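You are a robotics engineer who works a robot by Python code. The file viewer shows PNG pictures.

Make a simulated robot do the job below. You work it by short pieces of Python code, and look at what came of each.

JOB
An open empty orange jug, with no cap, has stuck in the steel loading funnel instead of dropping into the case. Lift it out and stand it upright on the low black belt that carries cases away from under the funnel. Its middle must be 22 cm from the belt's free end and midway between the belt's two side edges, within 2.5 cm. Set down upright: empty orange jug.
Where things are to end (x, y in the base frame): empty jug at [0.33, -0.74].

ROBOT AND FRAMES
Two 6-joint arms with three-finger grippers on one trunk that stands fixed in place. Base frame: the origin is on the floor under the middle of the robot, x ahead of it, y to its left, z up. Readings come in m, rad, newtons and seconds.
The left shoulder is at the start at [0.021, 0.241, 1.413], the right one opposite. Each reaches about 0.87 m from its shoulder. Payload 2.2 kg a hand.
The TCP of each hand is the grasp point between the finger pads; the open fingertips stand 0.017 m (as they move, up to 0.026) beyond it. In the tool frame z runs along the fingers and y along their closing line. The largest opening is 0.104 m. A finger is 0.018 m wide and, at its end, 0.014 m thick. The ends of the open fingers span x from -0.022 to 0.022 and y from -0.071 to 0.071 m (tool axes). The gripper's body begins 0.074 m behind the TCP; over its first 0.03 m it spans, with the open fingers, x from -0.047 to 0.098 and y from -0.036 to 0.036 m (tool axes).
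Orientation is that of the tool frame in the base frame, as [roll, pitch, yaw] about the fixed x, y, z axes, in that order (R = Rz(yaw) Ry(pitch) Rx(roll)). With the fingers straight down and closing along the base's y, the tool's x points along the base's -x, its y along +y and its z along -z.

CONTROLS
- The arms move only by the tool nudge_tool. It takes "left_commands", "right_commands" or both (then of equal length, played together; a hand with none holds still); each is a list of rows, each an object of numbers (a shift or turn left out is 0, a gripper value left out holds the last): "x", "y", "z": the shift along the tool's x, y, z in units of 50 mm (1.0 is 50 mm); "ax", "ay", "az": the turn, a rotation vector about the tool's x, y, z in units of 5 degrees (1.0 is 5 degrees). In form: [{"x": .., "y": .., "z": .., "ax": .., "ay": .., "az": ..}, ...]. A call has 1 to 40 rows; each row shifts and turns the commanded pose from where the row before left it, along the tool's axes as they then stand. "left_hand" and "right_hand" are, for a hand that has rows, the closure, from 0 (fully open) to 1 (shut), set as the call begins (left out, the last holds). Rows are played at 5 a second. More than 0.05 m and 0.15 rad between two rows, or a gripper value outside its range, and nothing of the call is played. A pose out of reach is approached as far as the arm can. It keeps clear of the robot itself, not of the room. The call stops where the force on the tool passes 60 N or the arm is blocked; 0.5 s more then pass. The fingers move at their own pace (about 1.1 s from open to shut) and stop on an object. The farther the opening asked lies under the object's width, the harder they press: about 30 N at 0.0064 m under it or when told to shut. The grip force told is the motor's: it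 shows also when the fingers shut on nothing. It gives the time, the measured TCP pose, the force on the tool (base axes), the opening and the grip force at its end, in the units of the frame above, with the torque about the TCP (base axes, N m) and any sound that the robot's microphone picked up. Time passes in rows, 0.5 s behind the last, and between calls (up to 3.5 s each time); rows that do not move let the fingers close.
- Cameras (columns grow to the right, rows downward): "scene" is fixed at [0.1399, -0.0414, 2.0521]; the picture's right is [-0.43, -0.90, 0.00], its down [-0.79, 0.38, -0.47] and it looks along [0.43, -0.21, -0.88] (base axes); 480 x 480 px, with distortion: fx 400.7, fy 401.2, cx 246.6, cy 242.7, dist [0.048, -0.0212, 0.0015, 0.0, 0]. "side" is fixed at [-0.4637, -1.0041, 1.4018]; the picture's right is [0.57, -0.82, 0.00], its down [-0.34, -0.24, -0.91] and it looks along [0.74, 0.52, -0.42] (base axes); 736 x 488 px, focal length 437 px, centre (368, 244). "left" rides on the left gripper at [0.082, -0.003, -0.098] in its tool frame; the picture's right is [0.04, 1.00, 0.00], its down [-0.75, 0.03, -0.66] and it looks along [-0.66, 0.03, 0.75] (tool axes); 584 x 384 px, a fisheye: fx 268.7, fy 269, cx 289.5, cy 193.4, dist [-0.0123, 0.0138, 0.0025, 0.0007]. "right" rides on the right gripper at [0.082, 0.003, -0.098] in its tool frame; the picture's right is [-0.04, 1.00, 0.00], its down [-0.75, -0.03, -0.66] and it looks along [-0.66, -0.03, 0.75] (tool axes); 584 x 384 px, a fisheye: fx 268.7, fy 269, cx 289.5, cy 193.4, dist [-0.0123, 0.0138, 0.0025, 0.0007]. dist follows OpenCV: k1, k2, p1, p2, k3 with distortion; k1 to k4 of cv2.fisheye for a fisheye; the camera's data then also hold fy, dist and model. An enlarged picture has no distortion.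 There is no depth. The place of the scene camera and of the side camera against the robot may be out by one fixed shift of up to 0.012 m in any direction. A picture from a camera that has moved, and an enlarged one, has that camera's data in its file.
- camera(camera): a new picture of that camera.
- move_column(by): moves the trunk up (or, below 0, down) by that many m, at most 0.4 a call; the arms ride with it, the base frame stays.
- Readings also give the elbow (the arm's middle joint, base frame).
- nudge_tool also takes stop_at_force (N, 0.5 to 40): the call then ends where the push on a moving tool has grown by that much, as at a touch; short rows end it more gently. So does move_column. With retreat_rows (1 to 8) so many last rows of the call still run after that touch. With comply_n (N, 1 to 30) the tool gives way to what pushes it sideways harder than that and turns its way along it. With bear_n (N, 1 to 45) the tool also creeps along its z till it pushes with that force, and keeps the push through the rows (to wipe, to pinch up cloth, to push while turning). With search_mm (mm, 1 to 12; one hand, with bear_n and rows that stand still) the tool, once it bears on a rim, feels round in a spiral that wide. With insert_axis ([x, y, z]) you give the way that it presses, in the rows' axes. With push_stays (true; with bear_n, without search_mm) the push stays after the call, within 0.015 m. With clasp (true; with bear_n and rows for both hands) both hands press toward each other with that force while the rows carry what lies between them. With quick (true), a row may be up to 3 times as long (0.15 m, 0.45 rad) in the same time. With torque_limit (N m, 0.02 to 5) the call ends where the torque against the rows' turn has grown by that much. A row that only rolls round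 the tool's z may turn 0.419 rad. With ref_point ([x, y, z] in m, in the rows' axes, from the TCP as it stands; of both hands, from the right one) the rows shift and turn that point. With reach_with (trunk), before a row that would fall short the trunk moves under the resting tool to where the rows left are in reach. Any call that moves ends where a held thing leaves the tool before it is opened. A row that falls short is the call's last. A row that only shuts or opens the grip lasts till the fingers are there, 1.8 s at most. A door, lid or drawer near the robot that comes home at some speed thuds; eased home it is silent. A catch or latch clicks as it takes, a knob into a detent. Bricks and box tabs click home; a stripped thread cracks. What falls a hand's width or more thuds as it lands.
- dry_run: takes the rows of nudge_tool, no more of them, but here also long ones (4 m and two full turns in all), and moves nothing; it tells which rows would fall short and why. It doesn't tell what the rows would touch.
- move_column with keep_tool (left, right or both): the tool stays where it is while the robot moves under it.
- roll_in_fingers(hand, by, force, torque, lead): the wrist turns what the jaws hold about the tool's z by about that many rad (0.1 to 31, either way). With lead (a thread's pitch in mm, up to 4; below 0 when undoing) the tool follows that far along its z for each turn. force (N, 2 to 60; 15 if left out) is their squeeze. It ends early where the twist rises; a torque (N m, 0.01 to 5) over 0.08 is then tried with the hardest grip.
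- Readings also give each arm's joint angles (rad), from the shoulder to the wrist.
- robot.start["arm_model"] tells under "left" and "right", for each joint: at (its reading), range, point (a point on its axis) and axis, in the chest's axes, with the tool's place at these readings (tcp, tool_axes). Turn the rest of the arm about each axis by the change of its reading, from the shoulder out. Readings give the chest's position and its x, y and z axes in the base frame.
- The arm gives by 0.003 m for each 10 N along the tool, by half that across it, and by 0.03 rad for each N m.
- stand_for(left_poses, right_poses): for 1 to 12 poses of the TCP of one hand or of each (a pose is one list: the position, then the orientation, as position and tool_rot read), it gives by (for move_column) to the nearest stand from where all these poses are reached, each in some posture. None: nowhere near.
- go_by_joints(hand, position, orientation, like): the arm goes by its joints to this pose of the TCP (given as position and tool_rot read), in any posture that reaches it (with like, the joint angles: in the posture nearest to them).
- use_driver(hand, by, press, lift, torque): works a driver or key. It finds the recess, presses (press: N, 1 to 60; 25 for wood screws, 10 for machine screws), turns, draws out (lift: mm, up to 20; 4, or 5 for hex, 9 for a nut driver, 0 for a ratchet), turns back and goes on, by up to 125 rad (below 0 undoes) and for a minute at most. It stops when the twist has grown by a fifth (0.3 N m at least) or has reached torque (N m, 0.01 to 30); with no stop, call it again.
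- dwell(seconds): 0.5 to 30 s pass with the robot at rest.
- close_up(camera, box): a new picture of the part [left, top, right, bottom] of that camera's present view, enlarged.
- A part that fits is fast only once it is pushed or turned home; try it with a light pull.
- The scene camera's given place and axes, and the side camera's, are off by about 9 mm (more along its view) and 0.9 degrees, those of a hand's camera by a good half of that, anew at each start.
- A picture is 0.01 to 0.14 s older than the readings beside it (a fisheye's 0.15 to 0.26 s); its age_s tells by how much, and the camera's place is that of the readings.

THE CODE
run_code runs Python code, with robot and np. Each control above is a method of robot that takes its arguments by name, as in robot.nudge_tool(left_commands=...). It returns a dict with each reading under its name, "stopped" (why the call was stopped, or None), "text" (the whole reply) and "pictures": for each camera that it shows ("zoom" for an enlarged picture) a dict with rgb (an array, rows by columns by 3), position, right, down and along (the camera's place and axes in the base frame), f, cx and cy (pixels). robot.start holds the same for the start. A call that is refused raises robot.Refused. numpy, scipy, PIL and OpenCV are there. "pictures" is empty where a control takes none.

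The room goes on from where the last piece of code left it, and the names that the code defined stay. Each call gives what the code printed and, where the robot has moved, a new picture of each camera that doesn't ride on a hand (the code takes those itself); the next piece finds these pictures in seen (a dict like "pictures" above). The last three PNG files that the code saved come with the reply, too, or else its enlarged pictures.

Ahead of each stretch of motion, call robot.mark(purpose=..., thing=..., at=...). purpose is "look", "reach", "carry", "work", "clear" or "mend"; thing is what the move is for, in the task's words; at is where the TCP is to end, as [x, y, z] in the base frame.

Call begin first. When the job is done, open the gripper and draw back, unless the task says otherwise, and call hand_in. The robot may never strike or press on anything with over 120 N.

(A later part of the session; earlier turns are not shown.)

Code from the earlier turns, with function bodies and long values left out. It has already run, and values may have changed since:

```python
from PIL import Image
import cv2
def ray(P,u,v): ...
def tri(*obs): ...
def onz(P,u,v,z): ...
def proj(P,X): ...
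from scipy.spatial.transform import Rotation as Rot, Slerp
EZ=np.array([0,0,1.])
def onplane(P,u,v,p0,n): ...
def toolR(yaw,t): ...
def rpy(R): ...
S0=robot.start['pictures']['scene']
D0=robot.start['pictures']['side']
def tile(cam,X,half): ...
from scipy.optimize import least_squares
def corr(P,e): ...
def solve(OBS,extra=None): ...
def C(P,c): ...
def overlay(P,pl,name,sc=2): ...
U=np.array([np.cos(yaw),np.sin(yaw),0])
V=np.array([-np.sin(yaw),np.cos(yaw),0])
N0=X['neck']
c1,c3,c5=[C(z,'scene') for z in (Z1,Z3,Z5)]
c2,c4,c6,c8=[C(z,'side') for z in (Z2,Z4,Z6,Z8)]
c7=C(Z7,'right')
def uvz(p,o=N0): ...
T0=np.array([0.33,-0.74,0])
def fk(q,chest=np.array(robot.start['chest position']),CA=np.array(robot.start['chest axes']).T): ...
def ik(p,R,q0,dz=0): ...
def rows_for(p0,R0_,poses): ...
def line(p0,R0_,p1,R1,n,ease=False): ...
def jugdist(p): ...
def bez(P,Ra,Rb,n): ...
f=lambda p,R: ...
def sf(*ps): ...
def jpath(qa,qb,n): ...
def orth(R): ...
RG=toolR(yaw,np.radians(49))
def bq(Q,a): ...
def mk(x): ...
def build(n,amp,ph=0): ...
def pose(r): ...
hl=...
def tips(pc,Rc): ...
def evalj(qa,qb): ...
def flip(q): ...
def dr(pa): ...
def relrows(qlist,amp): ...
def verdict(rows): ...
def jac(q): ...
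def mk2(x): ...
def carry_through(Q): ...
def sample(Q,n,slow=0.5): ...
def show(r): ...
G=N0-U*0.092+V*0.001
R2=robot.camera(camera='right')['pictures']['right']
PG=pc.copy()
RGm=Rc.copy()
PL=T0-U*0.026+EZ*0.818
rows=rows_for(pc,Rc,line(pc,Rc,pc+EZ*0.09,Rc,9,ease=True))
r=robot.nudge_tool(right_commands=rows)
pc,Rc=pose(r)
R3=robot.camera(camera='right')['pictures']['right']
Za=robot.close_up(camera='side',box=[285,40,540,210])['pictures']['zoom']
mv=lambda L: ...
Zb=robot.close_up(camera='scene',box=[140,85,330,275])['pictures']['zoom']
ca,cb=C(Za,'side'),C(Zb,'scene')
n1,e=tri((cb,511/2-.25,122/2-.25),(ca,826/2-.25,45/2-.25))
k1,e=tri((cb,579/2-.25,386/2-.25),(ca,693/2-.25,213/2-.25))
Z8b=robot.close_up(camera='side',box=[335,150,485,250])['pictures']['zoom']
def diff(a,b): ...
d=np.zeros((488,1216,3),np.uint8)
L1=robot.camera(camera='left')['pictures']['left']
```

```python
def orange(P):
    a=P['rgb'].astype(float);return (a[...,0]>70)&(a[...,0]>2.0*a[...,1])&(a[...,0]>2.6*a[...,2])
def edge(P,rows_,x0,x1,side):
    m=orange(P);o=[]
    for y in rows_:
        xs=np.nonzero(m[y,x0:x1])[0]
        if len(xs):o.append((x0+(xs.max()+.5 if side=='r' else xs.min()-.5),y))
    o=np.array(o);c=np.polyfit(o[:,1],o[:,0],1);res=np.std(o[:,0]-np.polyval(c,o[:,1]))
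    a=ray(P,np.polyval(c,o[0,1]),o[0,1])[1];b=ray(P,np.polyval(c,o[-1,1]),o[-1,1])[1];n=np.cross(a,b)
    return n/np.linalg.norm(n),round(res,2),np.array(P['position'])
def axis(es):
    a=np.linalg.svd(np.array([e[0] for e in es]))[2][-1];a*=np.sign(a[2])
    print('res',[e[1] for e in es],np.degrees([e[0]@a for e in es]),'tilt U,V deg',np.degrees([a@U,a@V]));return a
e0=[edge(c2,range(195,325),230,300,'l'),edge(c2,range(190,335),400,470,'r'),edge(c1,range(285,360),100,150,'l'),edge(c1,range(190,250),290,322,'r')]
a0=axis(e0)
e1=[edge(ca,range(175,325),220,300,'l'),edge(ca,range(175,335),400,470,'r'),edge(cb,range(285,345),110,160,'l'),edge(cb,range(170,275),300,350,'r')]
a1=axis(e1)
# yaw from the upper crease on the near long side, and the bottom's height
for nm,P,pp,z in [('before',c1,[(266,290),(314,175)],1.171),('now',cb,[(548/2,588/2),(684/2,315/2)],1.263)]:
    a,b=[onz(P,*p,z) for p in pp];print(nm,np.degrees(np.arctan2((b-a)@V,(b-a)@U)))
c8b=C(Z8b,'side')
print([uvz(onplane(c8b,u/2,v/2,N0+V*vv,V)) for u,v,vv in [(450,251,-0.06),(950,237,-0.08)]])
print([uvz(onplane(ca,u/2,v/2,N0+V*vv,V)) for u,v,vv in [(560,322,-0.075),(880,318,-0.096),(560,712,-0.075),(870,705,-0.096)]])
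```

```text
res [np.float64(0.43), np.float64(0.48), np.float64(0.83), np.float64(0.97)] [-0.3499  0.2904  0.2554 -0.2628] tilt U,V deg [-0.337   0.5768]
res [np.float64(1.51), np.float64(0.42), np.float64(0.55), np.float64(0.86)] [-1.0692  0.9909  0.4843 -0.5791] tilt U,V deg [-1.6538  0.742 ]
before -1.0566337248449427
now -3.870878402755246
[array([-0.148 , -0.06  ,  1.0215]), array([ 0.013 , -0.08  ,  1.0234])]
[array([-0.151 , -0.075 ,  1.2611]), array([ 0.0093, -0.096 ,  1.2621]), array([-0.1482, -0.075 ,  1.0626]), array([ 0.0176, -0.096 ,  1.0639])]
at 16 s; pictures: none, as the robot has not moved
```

```python
B=np.stack([U,V,EZ],1)
RJ=B@Rot.from_euler('zyx',np.radians([-6.5,-0.6,-0.2])).as_matrix()
JB=n1+RJ@np.array([-0.066,0,-0.365])
jb_t=Rc.T@(JB-pc);RJ_t=Rc.T@RJ
RP=B@RJ_t.T
TB=T0-U*0.001+V*0.004+EZ*0.469
PL=TB-RP@jb_t;print('place',PL,rpy(RP),uvz(PL,T0),'now',uvz(pc,T0),uvz(JB,T0))
def at(u,v,z): p=PL+U*u+V*v;p[2]=z;return p
A1=at(0,0.085,0.99)
ctrl=[pc,at(0.02,0.36,1.385),at(0.03,0.20,1.40),at(0.02,0.21,1.25),at(0,0.19,1.09),A1]
pa=bez(ctrl,Rc,RP,26)
q=np.array(r['right_joint angles']);rows=rows_for(pc,Rc,pa)
for (p,R),w in zip(pa,rows):
    q,e,el=ik(p,R,q);b=uvz(p+R@jb_t,T0)
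    cl=min(np.linalg.norm([max(0,v0-(b[1]+0.09)),max(0,b[2]-z0)]) for v0,z0 in [(0.52,0.995),(0.5,0.97),(0.39,0.91)])
    print(b,np.round(q,2),round(e,4),'clear',round(cl,3),'elbow',uvz(el,T0),round(50*np.linalg.norm([w[k] for k in 'xyz'])))
pb=bez([A1,at(0,0.0,0.91),at(0,0,0.83)],RP,RP,8)
for p,R in pb:
    q,e,el=ik(p,R,q);print(uvz(p+R@jb_t,T0),np.round(q,2),round(e,4))
print(robot.dry_run(right_commands=rows_for(pc,Rc,pa+pb+[(PL-EZ*0.015,RP)]))['text'])
```

```text
place [ 0.3133 -0.7153  0.8184] [3.1308 0.8405 2.4606] [-0.0292  0.0056  0.8184] now [-0.0297  0.619   1.371 ] [0.0018 0.613  1.0219]
[0.0035 0.5911 1.0231] [ 1.26 -0.1   0.    0.99 -0.64 -1.6   0.63] 0.0 clear 0.028 elbow [-0.3605  0.3947  1.3369] 22
[0.0056 0.5646 1.0246] [ 1.21 -0.07  0.    1.12 -0.62 -1.65  0.57] 0.0 clear 0.03 elbow [-0.355   0.3839  1.3184] 27
[0.0079 0.5343 1.0261] [ 1.15 -0.02  0.    1.25 -0.58 -1.7   0.51] 0.0 clear 0.031 elbow [-0.3474  0.3698  1.3012] 31
[0.0103 0.5011 1.0273] [ 1.11  0.03  0.    1.37 -0.53 -1.76  0.45] 0.0 clear 0.032 elbow [-0.3376  0.3517  1.2858] 34
[0.0128 0.4659 1.0279] [ 1.06  0.1   0.    1.49 -0.46 -1.81  0.41] 0.0 clear 0.033 elbow [-0.3257  0.3291  1.2723] 35
[0.0151 0.4301 1.0272] [ 1.02  0.19  0.    1.59 -0.38 -1.86  0.39] 0.0 clear 0.032 elbow [-0.3125  0.3014  1.2608] 36
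[0.0173 0.3947 1.0247] [ 0.97  0.29  0.    1.67 -0.28 -1.9   0.39] 0.0 clear 0.046 elbow [-0.2993  0.2682  1.2512] 36
[0.0191 0.3608 1.0195] [ 0.92  0.4   0.    1.75 -0.16 -1.93  0.42] 0.0 clear 0.07 elbow [-0.2878  0.2295  1.2436] 34
[0.0204 0.3294 1.0111] [ 0.85  0.52  0.    1.81 -0.02 -1.94  0.47] 0.0 clear 0.09 elbow [-0.2797  0.1856  1.2384] 33
[0.0211 0.3012 0.999 ] [ 0.77  0.65  0.    1.86  0.12 -1.92  0.55] 0.0 clear 0.089 elbow [-0.2763  0.1375  1.2365] 31
[0.0212 0.2765 0.983 ] [ 0.67  0.78  0.    1.91  0.26 -1.87  0.65] 0.0 clear 0.077 elbow [-0.2782  0.0867  1.2395] 30
[0.0206 0.2555 0.963 ] [ 0.54  0.92  0.    1.95  0.39 -1.78  0.77] 0.0 clear 0.069 elbow [-0.285   0.0354  1.2499] 29
[0.0194 0.2377 0.9393] [ 0.39  1.06  0.    1.97  0.5  -1.66  0.89] 0.0 clear 0.069 elbow [-0.295  -0.0132  1.2703] 30
[0.0177 0.2228 0.9126] [ 0.22  1.22  0.    1.99  0.58 -1.5   1.04] 0.0 clear 0.077 elbow [-0.3052 -0.0547  1.3032] 31
[0.0156 0.2101 0.8837] [ 0.01  1.4   0.    2.    0.63 -1.31  1.23] 0.0 clear 0.09 elbow [-0.3111 -0.0836  1.3542] 32
[0.0132 0.1988 0.8533] [-0.21  1.57  0.    2.    0.63 -1.13  1.44] 0.0027 clear 0.101 elbow [-0.3081 -0.088   1.4069] 32
[0.0107 0.1882 0.8227] [-0.31  1.57  0.    1.98  0.56 -1.08  1.51] 0.0054 clear 0.112 elbow [-0.3087 -0.0885  1.4041] 33
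[0.0082 0.1777 0.7927] [-0.4   1.57  0.    1.96  0.48 -1.01  1.58] 0.0059 clear 0.122 elbow [-0.3094 -0.0893  1.4013] 32
[0.0059 0.1669 0.7641] [-0.49  1.57  0.    1.94  0.4  -0.94  1.66] 0.0048 clear 0.133 elbow [-0.3103 -0.0901  1.3988] 31
[0.0039 0.1556 0.7378] [-0.58  1.57  0.    1.91  0.32 -0.88  1.74] 0.0024 clear 0.144 elbow [-0.3112 -0.0911  1.3966] 29
[0.0022 0.1437 0.7141] [-0.6   1.5   0.    1.87  0.26 -0.83  1.72] 0.0 clear 0.156 elbow [-0.3213 -0.1001  1.3769] 27
[0.0009 0.1317 0.6934] [-0.57  1.39  0.    1.83  0.22 -0.81  1.63] 0.0 clear 0.168 elbow [-0.3379 -0.1103  1.3464] 24
[0.     0.1197 0.6758] [-0.57  1.34  0.    1.8   0.18 -0.77  1.6 ] 0.0 clear 0.18 elbow [-0.3482 -0.1149  1.3305] 21
[-0.0006  0.1083  0.6612] [-0.58  1.3   0.    1.76  0.15 -0.73  1.59] 0.0 clear 0.192 elbow [-0.3558 -0.118   1.3202] 19
[-0.0009  0.0979  0.6495] [-0.59  1.27  0.    1.73  0.13 -0.69  1.59] 0.0 clear 0.202 elbow [-0.3616 -0.1203  1.3134] 16
[-0.001   0.089   0.6406] [-0.6   1.26  0.    1.7   0.11 -0.66  1.59] 0.0 clear 0.211 elbow [-0.3658 -0.1219  1.3088] 13
[-0.001   0.0771  0.6289] [-0.6   1.23  0.    1.66  0.08 -0.62  1.58] 0.0
[-0.001   0.0601  0.6105] [-0.59  1.17  0.    1.6   0.05 -0.56  1.55] 0.0
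[-0.001   0.0416  0.5869] [-0.56  1.1   0.    1.51  0.03 -0.49  1.49] 0.0
[-0.001   0.0253  0.5606] [-0.51  1.01  0.    1.4   0.02 -0.41  1.41] 0.0
[-0.001   0.0136  0.5342] [-0.44  0.93  0.    1.29  0.02 -0.33  1.31] 0.0
[-0.001   0.007   0.5106] [-0.38  0.87  0.    1.18  0.03 -0.27  1.21] 0.0
[-0.001   0.0045  0.4922] [-0.32  0.82  0.    1.09  0.04 -0.22  1.13] 0.0
[-0.001   0.004   0.4806] [-0.28  0.78  0.    1.03  0.06 -0.18  1.07] 0.0
right hand would fall short: row 16, 17, 18, 19, 20, 21, 22, 23, 24, 25, 26, 27, 28, 29, 30, 31 (row 16: the arm can't take that pose from this posture; short by 0.031 m and 0.0 rad; another posture of the arm reaches the last pose; with reach_with the robot looks for a place from which the rows are in reach)
at 16 s; pictures: scene, side
```

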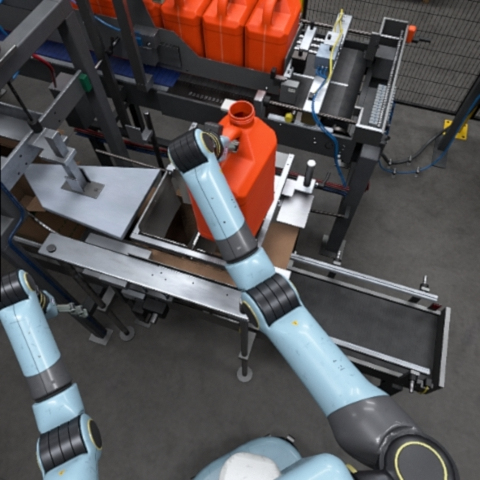

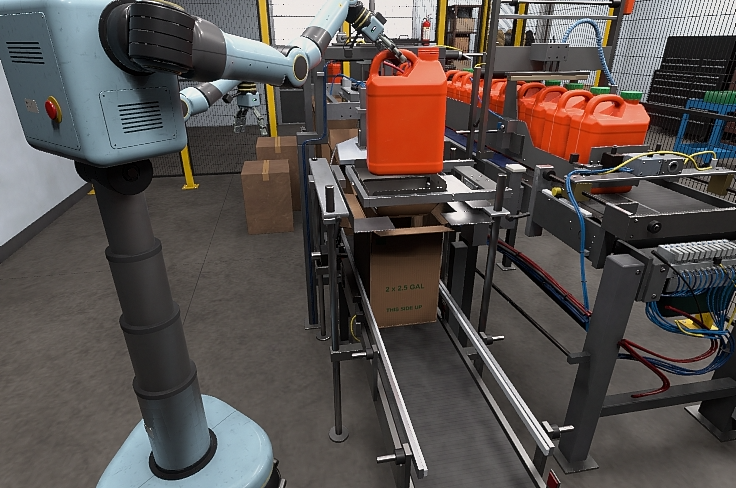

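```python
A1=at(0,0.10,0.985)
ctrl=[pc,at(0.03,0.36,1.39),at(0.05,0.20,1.40),at(0.04,0.25,1.25),at(0.015,0.235,1.09),A1]
pa=bez(ctrl,Rc,RP,24)
q=np.array(r['right_joint angles']);rows=rows_for(pc,Rc,pa)
for (p,R),w in zip(pa,rows):
    q,e,el=ik(p,R,q);b=uvz(p+R@jb_t,T0)
    cl=min(np.linalg.norm([max(0,v0-(b[1]+0.09)),max(0,b[2]-z0)]) for v0,z0 in [(0.52,0.995),(0.5,0.97),(0.39,0.91)])
    print(b,np.round(q,2),round(e,4),'clear',round(cl,3),'elbow',uvz(el,T0),round(50*np.linalg.norm([w[k] for k in 'xyz'])))
pb=bez([A1,at(0,0.0,0.905),at(0,0,0.83)],RP,RP,8)
print(robot.dry_run(right_commands=rows_for(pc,Rc,pa+pb+[(PL-EZ*0.015,RP)]))['text'])
print('case flap corner',uvz(tri((c8,1168/2,780/2),(c7,207/2,363*584/768))[0],T0),[uvz(onz(c3,u/2,v/2,0.87),T0) for u,v in [(240,115),(190,280)]],[uvz(onz(c8,u/2,v/2,0.87),T0) for u,v in [(441,835),(1168,780)]])
print('far plate top',uvz(onplane(c8b,1088/2,305/2,T0+U*0.125,U),T0),uvz(onplane(c8b,1003/2,233/2,T0+U*0.125,U),T0))
```

```text
[0.0046 0.589  1.0237] [ 1.26 -0.1   0.    1.   -0.64 -1.6   0.63] 0.0 clear 0.029 elbow [-0.3595  0.3938  1.3363] 24
[0.0081 0.5598 1.0257] [ 1.2  -0.06  0.    1.14 -0.61 -1.65  0.56] 0.0 clear 0.031 elbow [-0.3526  0.3815  1.3174] 30
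[0.0121 0.5264 1.0278] [ 1.15 -0.01  0.    1.27 -0.56 -1.71  0.49] 0.0 clear 0.033 elbow [-0.3431  0.3651  1.3002] 34
[0.0164 0.4899 1.0293] [ 1.1   0.06  0.    1.39 -0.5  -1.76  0.44] 0.0 clear 0.034 elbow [-0.3311  0.3441  1.2851] 37
[0.0208 0.452  1.0298] [ 1.06  0.15  0.    1.5  -0.42 -1.82  0.41] 0.0 clear 0.035 elbow [-0.3172  0.3178  1.2723] 38
[0.0251 0.4142 1.0283] [ 1.01  0.24  0.    1.59 -0.33 -1.86  0.39] 0.0 clear 0.037 elbow [-0.3028  0.2861  1.2616] 38
[0.029  0.3782 1.024 ] [ 0.96  0.35  0.    1.67 -0.21 -1.89  0.4 ] 0.0 clear 0.059 elbow [-0.2899  0.2492  1.2527] 37
[0.0323 0.3453 1.0161] [ 0.9   0.46  0.    1.73 -0.09 -1.91  0.44] 0.0 clear 0.079 elbow [-0.2803  0.2081  1.2457] 34
[0.0348 0.3165 1.004 ] [ 0.83  0.58  0.    1.79  0.05 -1.9   0.5 ] 0.0 clear 0.094 elbow [-0.2755  0.1644  1.2404] 32
[0.0363 0.2925 0.9872] [ 0.74  0.69  0.    1.83  0.17 -1.86  0.57] 0.0 clear 0.078 elbow [-0.276   0.1196  1.2374] 30
[0.0366 0.273  0.9658] [ 0.63  0.8   0.    1.86  0.28 -1.79  0.66] 0.0 clear 0.062 elbow [-0.2813  0.0761  1.2375] 29
[0.0358 0.2577 0.94  ] [ 0.51  0.9   0.    1.89  0.37 -1.7   0.75] 0.0 clear 0.052 elbow [-0.2901  0.0358  1.241 ] 30
[0.034  0.2456 0.9106] [ 0.38  0.98  0.    1.91  0.43 -1.6   0.84] 0.0 clear 0.054 elbow [-0.3006  0.0011  1.2475] 32
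[0.0313 0.2354 0.8786] [ 0.25  1.05  0.    1.92  0.45 -1.49  0.93] 0.0 clear 0.065 elbow [-0.3112 -0.0267  1.2551] 34
[0.0279 0.226  0.8452] [ 0.12  1.1   0.    1.92  0.45 -1.38  1.01] 0.0 clear 0.074 elbow [-0.3213 -0.0474  1.2614] 35
[0.0239 0.2162 0.8117] [ 0.01  1.12  0.    1.92  0.43 -1.28  1.07] 0.0 clear 0.084 elbow [-0.3307 -0.0626  1.265 ] 35
[0.0198 0.2052 0.7793] [-0.09  1.13  0.    1.9   0.39 -1.19  1.13] 0.0 clear 0.095 elbow [-0.3397 -0.0739  1.2661] 35
[0.0157 0.1925 0.7489] [-0.17  1.14  0.    1.88  0.35 -1.1   1.18] 0.0 clear 0.107 elbow [-0.3482 -0.0831  1.2661] 33
[0.0118 0.1783 0.7214] [-0.25  1.14  0.    1.85  0.31 -1.02  1.23] 0.0 clear 0.122 elbow [-0.3561 -0.0911  1.2663] 31
[0.0082 0.1628 0.6971] [-0.31  1.14  0.    1.82  0.27 -0.94  1.27] 0.0 clear 0.137 elbow [-0.3629 -0.0981  1.2675] 29
[0.0052 0.1467 0.6765] [-0.37  1.14  0.    1.78  0.23 -0.87  1.31] 0.0 clear 0.153 elbow [-0.3685 -0.1043  1.2695] 26
[0.0026 0.131  0.6594] [-0.43  1.15  0.    1.75  0.2  -0.81  1.36] 0.0 clear 0.169 elbow [-0.3729 -0.1095  1.272 ] 23
[0.0005 0.1165 0.6459] [-0.47  1.15  0.    1.72  0.16 -0.75  1.4 ] 0.0 clear 0.184 elbow [-0.3762 -0.1137  1.2747] 20
[-0.001   0.104   0.6356] [-0.5   1.15  0.    1.69  0.14 -0.7   1.43] 0.0 clear 0.196 elbow [-0.3787 -0.1169  1.277 ] 16
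every row is in reach
case flap corner [0.1145 0.4162 0.8791] [array([0.1114, 0.4153, 0.87  ]), array([-0.0533,  0.4134,  0.87  ])] [array([-0.1122,  0.4386,  0.87  ]), array([0.1254, 0.4387, 0.87  ])]
far plate top [0.125  0.5399 0.9972] [0.125  0.6255 0.9978]
at 16 s; pictures: scene, side
```

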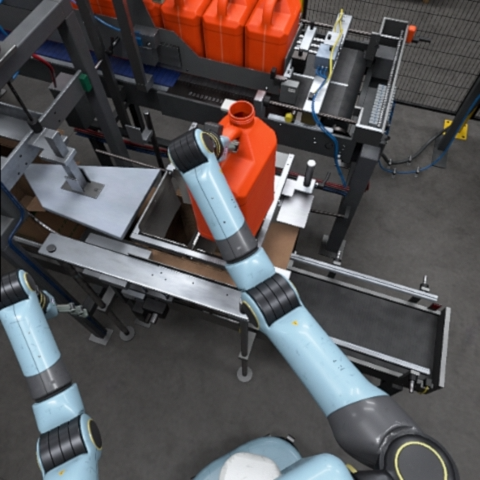

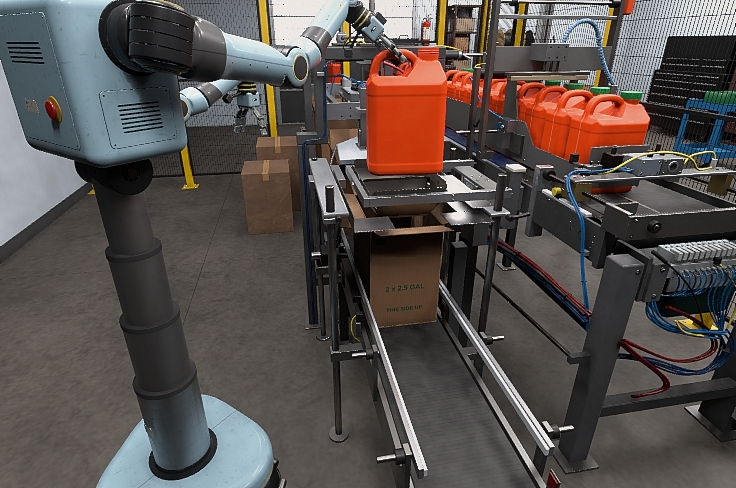

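```python
pa=bez(ctrl,Rc,RP,28)
robot.mark(purpose='carry',thing='empty orange jug',at=[float(a) for a in PL])
r=robot.nudge_tool(right_commands=rows_for(pc,Rc,pa))
show(r)
pc,Rc=pose(r);print(pc-A1,np.degrees(Rot.from_matrix(Rc@RP.T).as_rotvec()))
def ring(z,a=0.116,b=0.084,c=0.025):
    o=[]
    for sx,sy,t0 in [(1,1,0),(-1,1,90),(-1,-1,180),(1,-1,270)]:
        for t in np.radians(t0+np.linspace(0,90,5)):o.append([sx*(a-c)+c*np.cos(t),sy*(b-c)+c*np.sin(t),z])
    return o
JM=np.array(ring(0.0,0.106,0.074,0.02)+ring(0.04)+ring(0.24)+[[0.066,0,0.365],[-0.116,0,0.1],[-0.116,0,0.2]])
def jugpts(pc,Rc): return (pc+Rc@jb_t)+JM@(Rc@RJ_t).T
R4=robot.camera(camera='right')['pictures']['right']
overlay(C(R4,'right'),[],'a.png')
Za=robot.close_up(camera='side',box=[260,190,665,460])['pictures']['zoom']
overlay(C(Za,'side'),[(jugpts(pc,Rc),(0,255,0))],'b.png')
Zb=robot.close_up(camera='scene',box=[280,210,470,400])['pictures']['zoom']
overlay(C(Zb,'scene'),[(jugpts(pc,Rc),(0,255,0))],'c.png')
```

```text
clock: 22.1
right_position: [0.3835, -0.6459, 0.988]
right_tool_rot: [3.13, 0.841, 2.459]
right_force: [0.7, 0.6, -4.1]
right_ft_torque: [0.07, 0.0, 0.0]
right_opening: 0.0199
right_grasp_force: 30.2
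right_joint angles: [-0.527, 1.182, 0.0, 1.709, 0.126, -0.707, 1.477]
right_elbow: [-0.0189, -0.5597, 1.285]
right joints allow a turn about the tool's z of: [1.396, -4.363]
trunk travel left (down, up): [-0.605, 0.137]
chest position: [0.0016, -0.0003, 1.4133]
chest axes: [[1.0, 0.0, -0.0047], [0.0, 1.0, 0.0005], [0.0047, -0.0005, 1.0]] 
stopped None
[-0.0005 -0.0013  0.003 ] [ 0.0073 -0.0425 -0.0539]
at 22 s; pictures: scene, side, a.png, b.png, c.png
```

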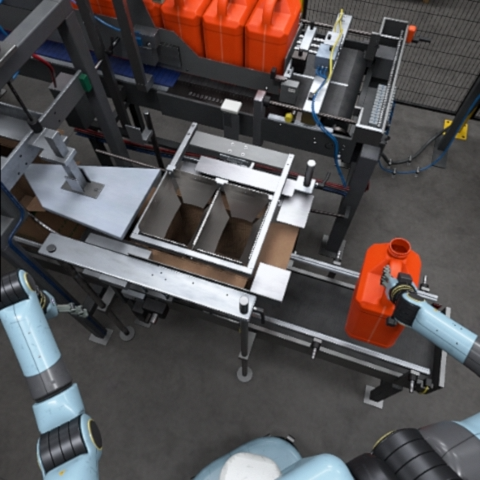

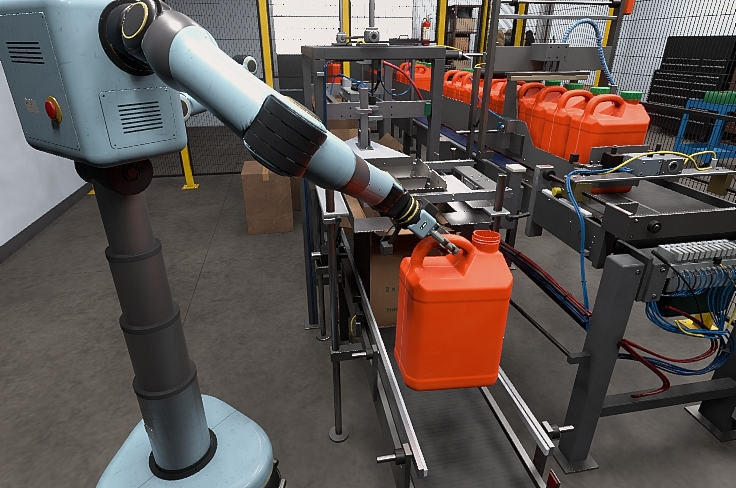

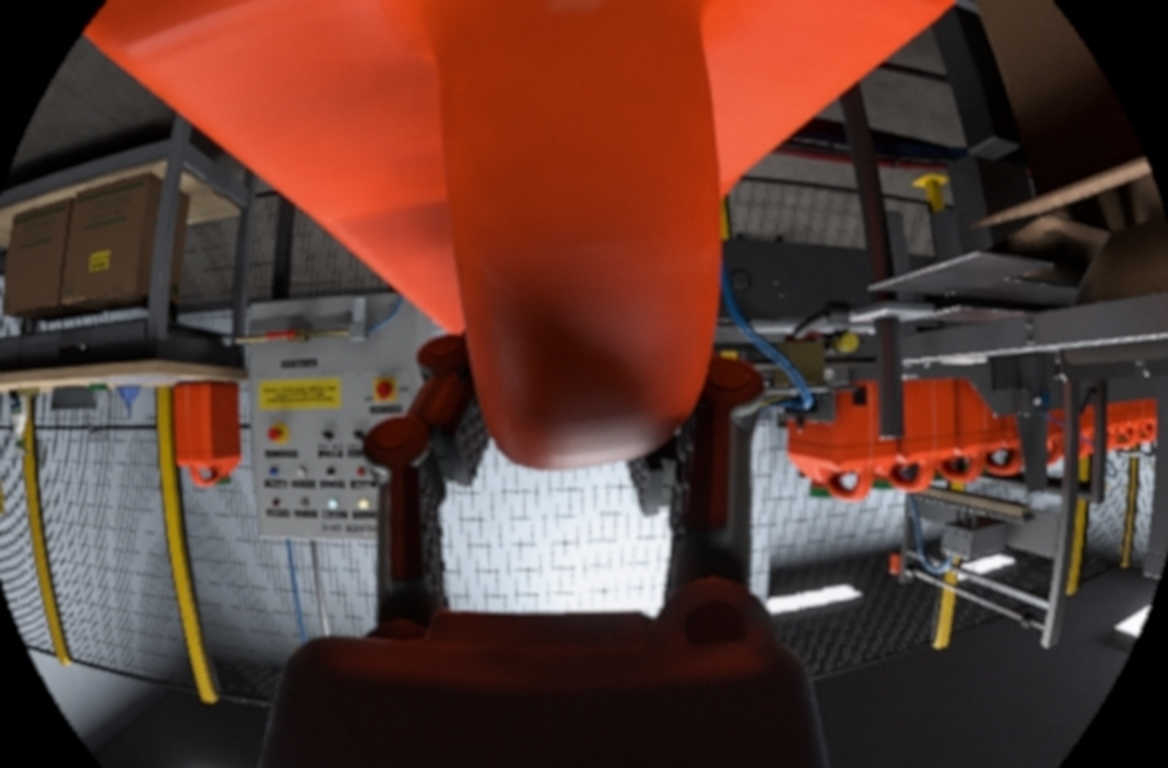

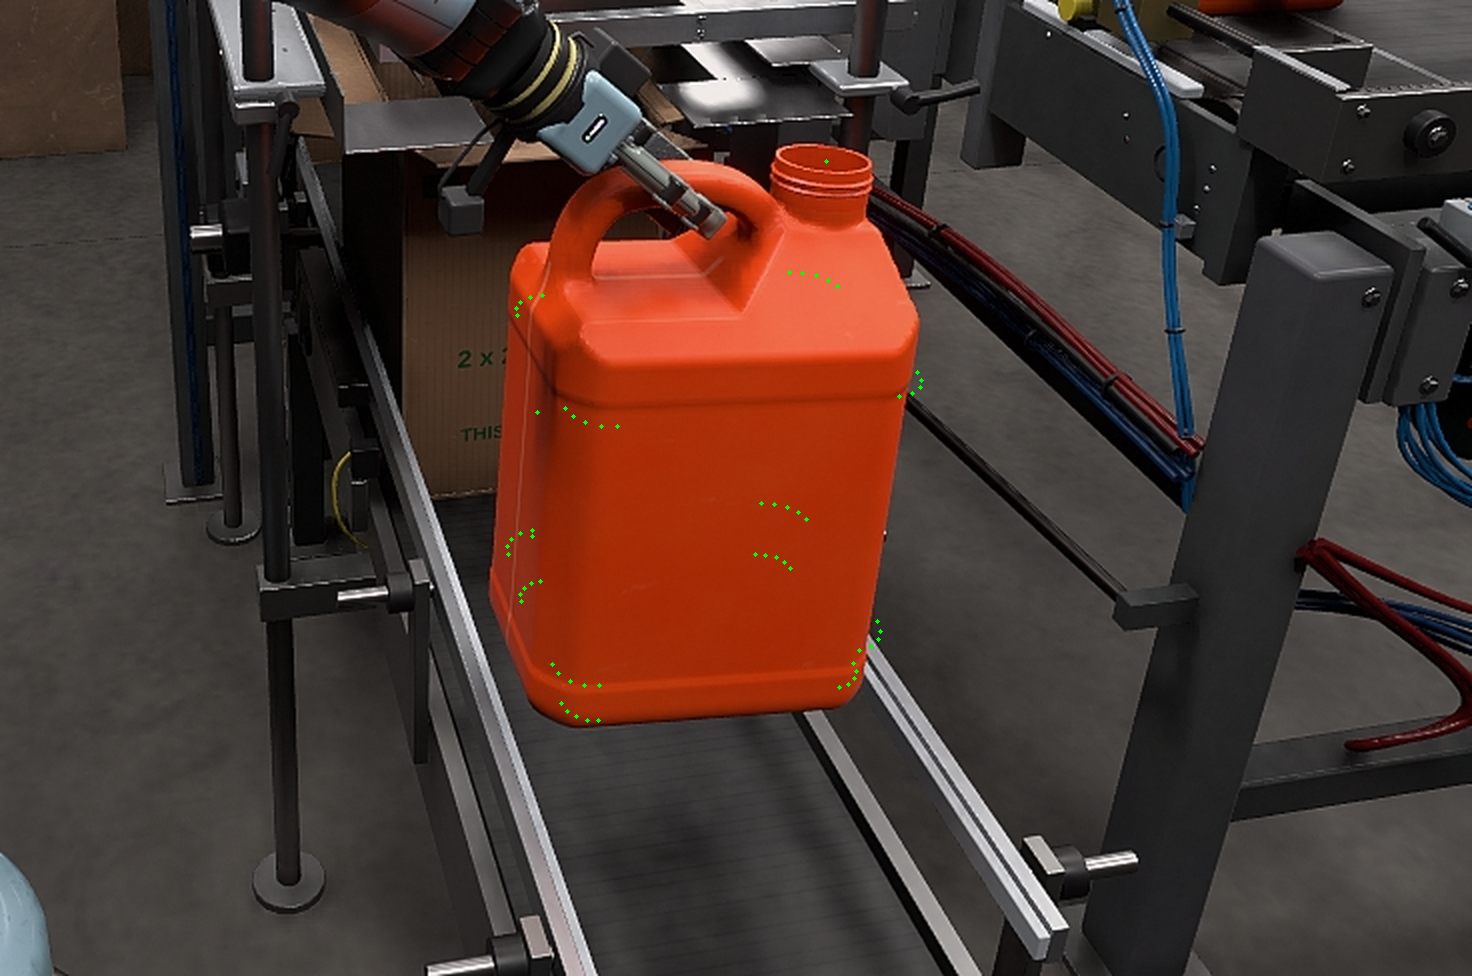

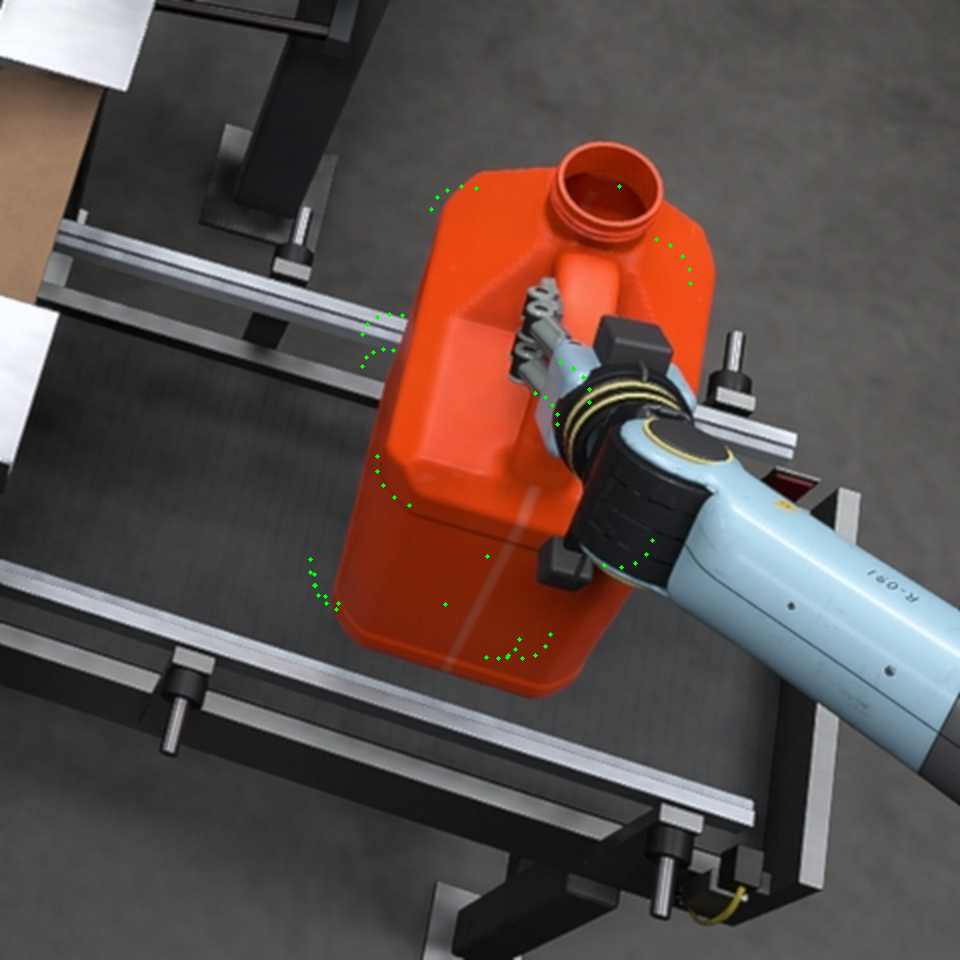

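```python
Zc=robot.close_up(camera='scene',box=[325,232,445,352])['pictures']['zoom']
Zd=robot.close_up(camera='side',box=[330,225,585,395])['pictures']['zoom']
ca,cb=C(Za,'side'),C(Zb,'scene')
# jug frame: origin at the middle of its bottom
neck=[0.066,0,0.365];nn=[-0.0033,-0.0658,0.2876];nf=[-0.0047,0.0633,0.2867];sc=[-0.1163,0,0.2377]
def fitjug(po,lo,x0):
    def res(x):
        R=B@Rot.from_rotvec(x[3:]).as_matrix();o=[]
        for P,m,uv in po:o+=list(proj(P,x[:3]+R@np.array(m))[0]-(np.array(uv)/2-.25))
        for P,m1,m2,uv in lo:
            a,b=proj(P,np.array([x[:3]+R@np.array(m1),x[:3]+R@np.array(m2)]));d=(b-a)/np.linalg.norm(b-a);w=np.array(uv)/2-.25-a;o.append(d[0]*w[1]-d[1]*w[0])
        return np.array(o)
    s=least_squares(res,np.r_[x0,0,0,0]);print('res',np.round(s.fun,1),'bottom',uvz(s.x[:3],T0),'rot',np.degrees(s.x[3:]))
    return s.x[:3],B@Rot.from_rotvec(s.x[3:]).as_matrix()
s1,s2=[-0.1163,0,0.05],[-0.1163,0,0.23]
JB,RJ=fitjug([(cb,neck,(610,183)),(ca,neck,(824,158)),(cb,nf,(450,318)),(ca,nn,(742,315)),(ca,nf,(672,241)),(cb,sc,(519,541)),(ca,sc,(531,350))],[(cb,s1,s2,(460,640)),(ca,s1,s2,(511,600))],pc+Rc@jb_t)
overlay(C(Zc,'scene'),[(JB+JM@RJ.T,(0,255,0))],'a.png');overlay(C(Zd,'side'),[(JB+JM@RJ.T,(0,255,0))],'b.png')
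```

```text
res [-0.6 -0.4 -0.2 -0.1  2.3  0.7  2.   0.1 -0.6 -0.8 -2.6  0.6 -0.   0.2
 -0.5  0.2] bottom [-0.022   0.0788  0.6442] rot [-4.7708  3.5113 -0.409 ]
at 22 s; pictures: a.png, b.png
```

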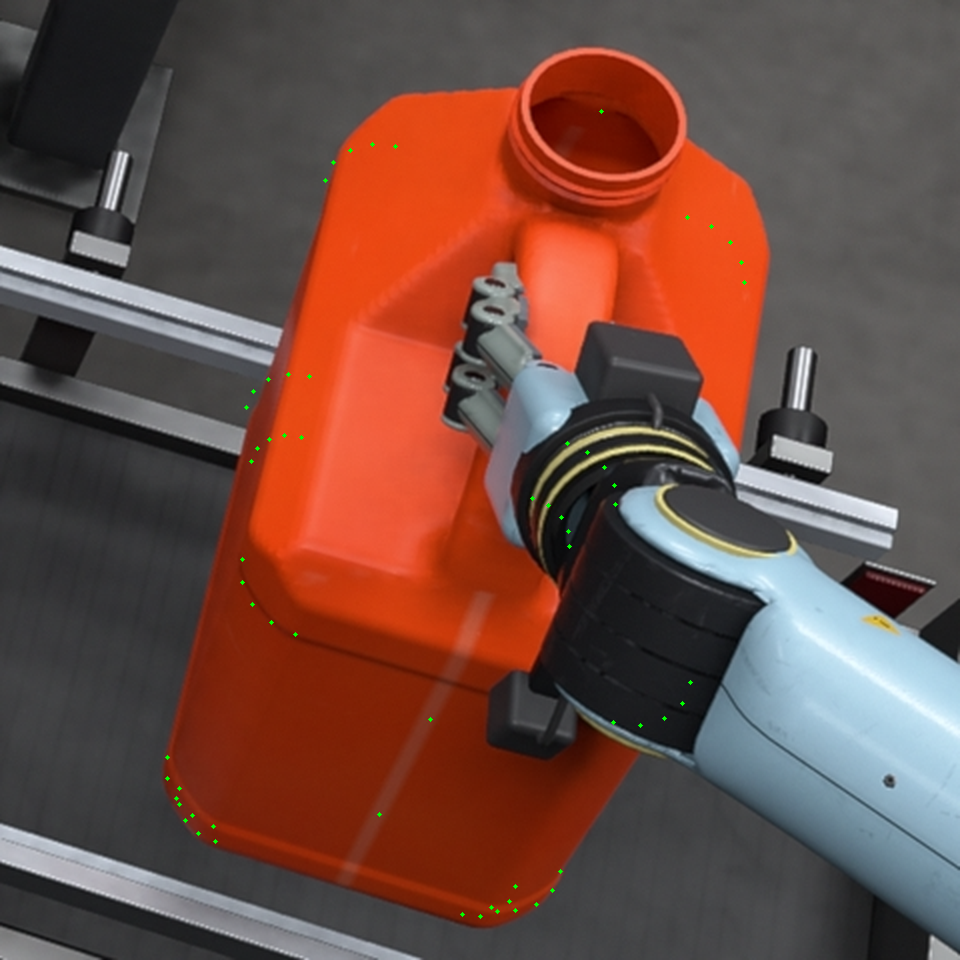

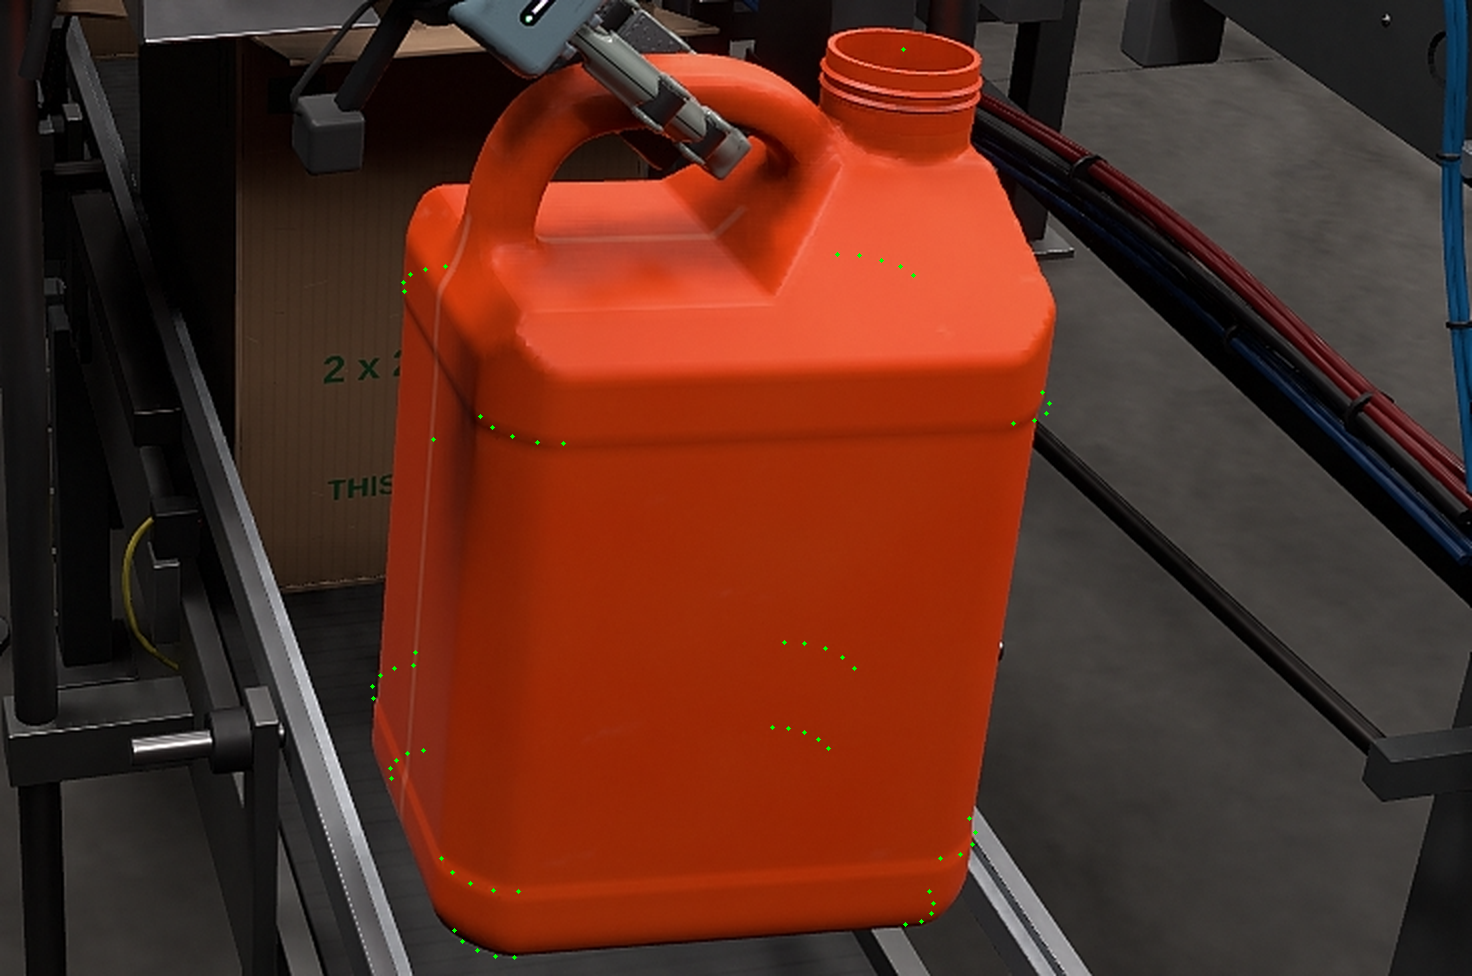

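```python
R5=robot.camera(camera='right')['pictures']['right']
print('hand picture change',(orange(R4)^orange(R5))[:240,150:430].sum(),(orange(R3)^orange(R5))[:120,150:360].sum())
JB=JB-EZ*0.0
jb_t=Rc.T@(JB-pc);RJ_t=Rc.T@RJ
RP=orth(B@RJ_t.T)
PL=TB-RP@jb_t;print('place',PL,rpy(RP),uvz(PL,T0),'now',uvz(pc,T0))
n=12
pos=[p for p,_ in bez([pc,at(0,0.045,0.955),at(0,0,0.91),at(0,0,PL[2]+0.014)],Rc,RP,n)]
sl=Slerp([0,1],Rot.from_matrix([Rc,RP]))
pb=[(p,sl([0.2,0.55,0.87,1][min(i,3)]).as_matrix()) for i,p in enumerate(pos)]
q=np.array(r['right_joint angles'])
for p,R in pb+[(PL,RP),(PL-EZ*0.01,RP)]:
    q,e,el=ik(p,R,q);print(uvz(p+R@jb_t,T0),np.round(q,2),round(e,4))
print(robot.dry_run(right_commands=rows_for(pc,Rc,pb+[(PL,RP),(PL-EZ*0.012,RP)]))['text'])
```

```text
hand picture change 1498 605
place [ 0.3101 -0.719   0.8127] [3.0061 0.9072 2.371 ] [-0.0289  0.0008  0.8127] now [-0.0287  0.1044  0.988 ]
[-0.0178  0.077   0.6395] [-0.55  1.18  0.    1.68  0.09 -0.66  1.52] 0.0
[-0.0104  0.0763  0.6328] [-0.58  1.19  0.    1.66  0.   -0.6   1.63] 0.0
[-0.0036  0.0725  0.624 ] [-0.61  1.17  0.    1.61 -0.1  -0.53  1.74] 0.0
[-0.0009  0.0618  0.6128] [-0.62  1.15  0.    1.56 -0.17 -0.47  1.79] 0.0
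[-0.001   0.0472  0.5988] [-0.61  1.11  0.    1.51 -0.22 -0.42  1.79] 0.0
[-0.001   0.0338  0.5825] [-0.58  1.06  0.    1.44 -0.25 -0.36  1.77] 0.0
[-0.001   0.0226  0.5644] [-0.53  1.    0.    1.36 -0.29 -0.3   1.74] 0.0
[-0.001   0.0141  0.5452] [-0.48  0.94  0.    1.27 -0.32 -0.23  1.71] 0.0
[-0.001   0.0086  0.5261] [-0.42  0.88  0.    1.18 -0.38 -0.17  1.69] 0.0
[-0.001   0.0055  0.5084] [-0.36  0.83  0.    1.09 -0.46 -0.12  1.72] 0.0
[-0.001   0.0043  0.4937] [-0.31  0.79  0.    1.01 -0.64 -0.07  1.84] 0.0
[-0.001  0.004  0.483] [-0.27  0.76  0.    0.94 -1.   -0.05  2.16] 0.0
[-0.001  0.004  0.469] [-0.22  0.73  0.    0.87 -1.89 -0.03  3.  ] 0.0016
[-0.001  0.004  0.459] [-0.19  0.71  0.    0.83 -1.91 -0.04  3.  ] 0.0053
right hand would fall short: row 14 (row 14: joint 6 at its end (1 is at the shoulder); short by 0.01 m and 0.0 rad; another posture of the arm reaches the last pose; with reach_with the robot looks for a place from which the rows are in reach)
at 22 s; pictures: scene, side
```

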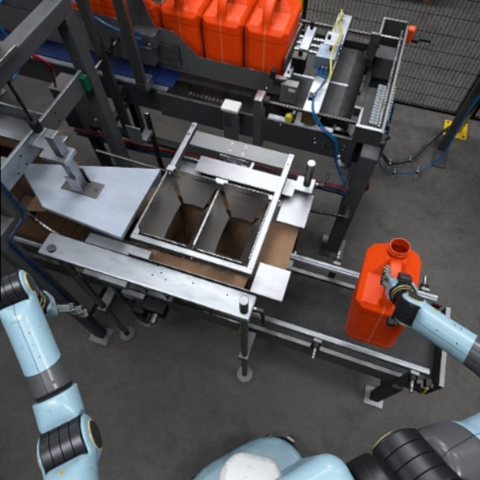

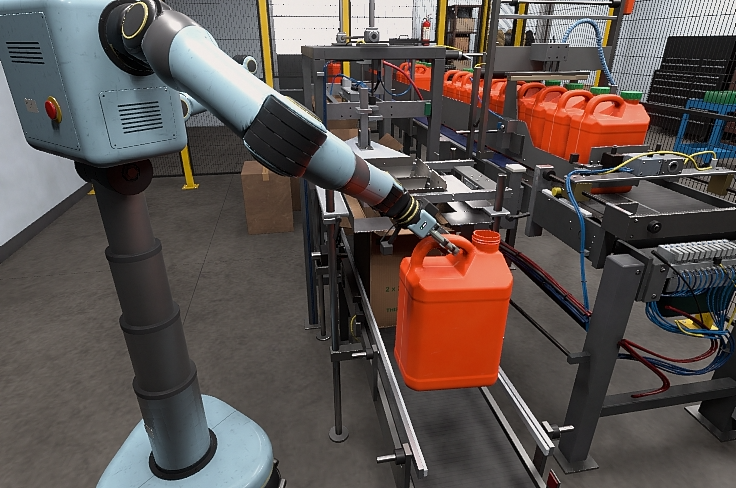

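```python
n=10
A2=at(0,0,PL[2]+0.048)
pos=[p for p,_ in bez([pc,at(0,0.05,0.962),at(0,0,0.925),A2],Rc,RP,n)]
pb=[(p,sl([0.2,0.55,0.87,1][min(i,3)]).as_matrix()) for i,p in enumerate(pos)]
q=np.array(r['right_joint angles'])
for p,R in pb:
    q,e,el=ik(p,R,q);print(uvz(p+R@jb_t,T0),np.round(q,2),round(e,4));assert q[1]<1.35
rows=rows_for(pc,Rc,pb);assert verdict(rows)=='ok'
robot.mark(purpose='carry',thing='empty orange jug',at=[float(a) for a in PL])
r=robot.nudge_tool(right_commands=rows)
show(r)
pc,Rc=pose(r);print(pc-A2,np.degrees(Rot.from_matrix(Rc@RP.T).as_rotvec()))
Za=robot.close_up(camera='side',box=[300,268,630,488])['pictures']['zoom']
overlay(C(Za,'side'),[(jugpts(pc,Rc),(0,255,0))],'b.png')
Zb=robot.close_up(camera='scene',box=[315,245,460,390])['pictures']['zoom']
overlay(C(Zb,'scene'),[(jugpts(pc,Rc),(0,255,0))],'c.png')
```

```text
[-0.0178  0.0758  0.6396] [-0.55  1.19  0.    1.68  0.09 -0.66  1.53] 0.0
[-0.0104  0.0729  0.6324] [-0.6   1.2   0.    1.65 -0.01 -0.59  1.66] 0.0
[-0.0037  0.066   0.6229] [-0.63  1.19  0.    1.61 -0.13 -0.52  1.78] 0.0
[-0.001   0.0523  0.6104] [-0.64  1.16  0.    1.55 -0.21 -0.45  1.85] 0.0
[-0.001   0.0357  0.595 ] [-0.62  1.11  0.    1.48 -0.26 -0.39  1.85] 0.0
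[-0.001   0.0219  0.5776] [-0.58  1.05  0.    1.4  -0.3  -0.33  1.83] 0.0
[-0.001   0.0122  0.5594] [-0.53  0.99  0.    1.32 -0.34 -0.26  1.79] 0.0
[-0.001   0.0067  0.542 ] [-0.48  0.93  0.    1.24 -0.37 -0.21  1.75] 0.0
[-0.001   0.0044  0.5273] [-0.43  0.89  0.    1.17 -0.4  -0.17  1.73] 0.0
[-0.001  0.004  0.517] [-0.39  0.86  0.    1.13 -0.43 -0.14  1.72] 0.0
clock: 24.6
right_position: [0.3109, -0.7203, 0.8617]
right_tool_rot: [3.009, 0.905, 2.375]
right_force: [0.6, 0.5, -2.6]
right_ft_torque: [0.09, 0.01, -0.03]
right_opening: 0.0186
right_grasp_force: 29.7
right_joint angles: [-0.396, 0.86, 0.0, 1.129, -0.415, -0.141, 1.705]
right_elbow: [-0.0369, -0.5017, 1.1946]
right joints allow a turn about the tool's z of: [1.222, -4.712]
trunk travel left (down, up): [-0.605, 0.137]
chest position: [0.0025, -0.0019, 1.4129]
chest axes: [[1.0, 0.0, -0.0045], [0.0, 1.0, 0.0005], [0.0045, -0.0005, 1.0]] 
stopped None
[ 0.0008 -0.0013  0.001 ] [0.012  0.1622 0.0974]
at 25 s; pictures: scene, side, b.png, c.png
```

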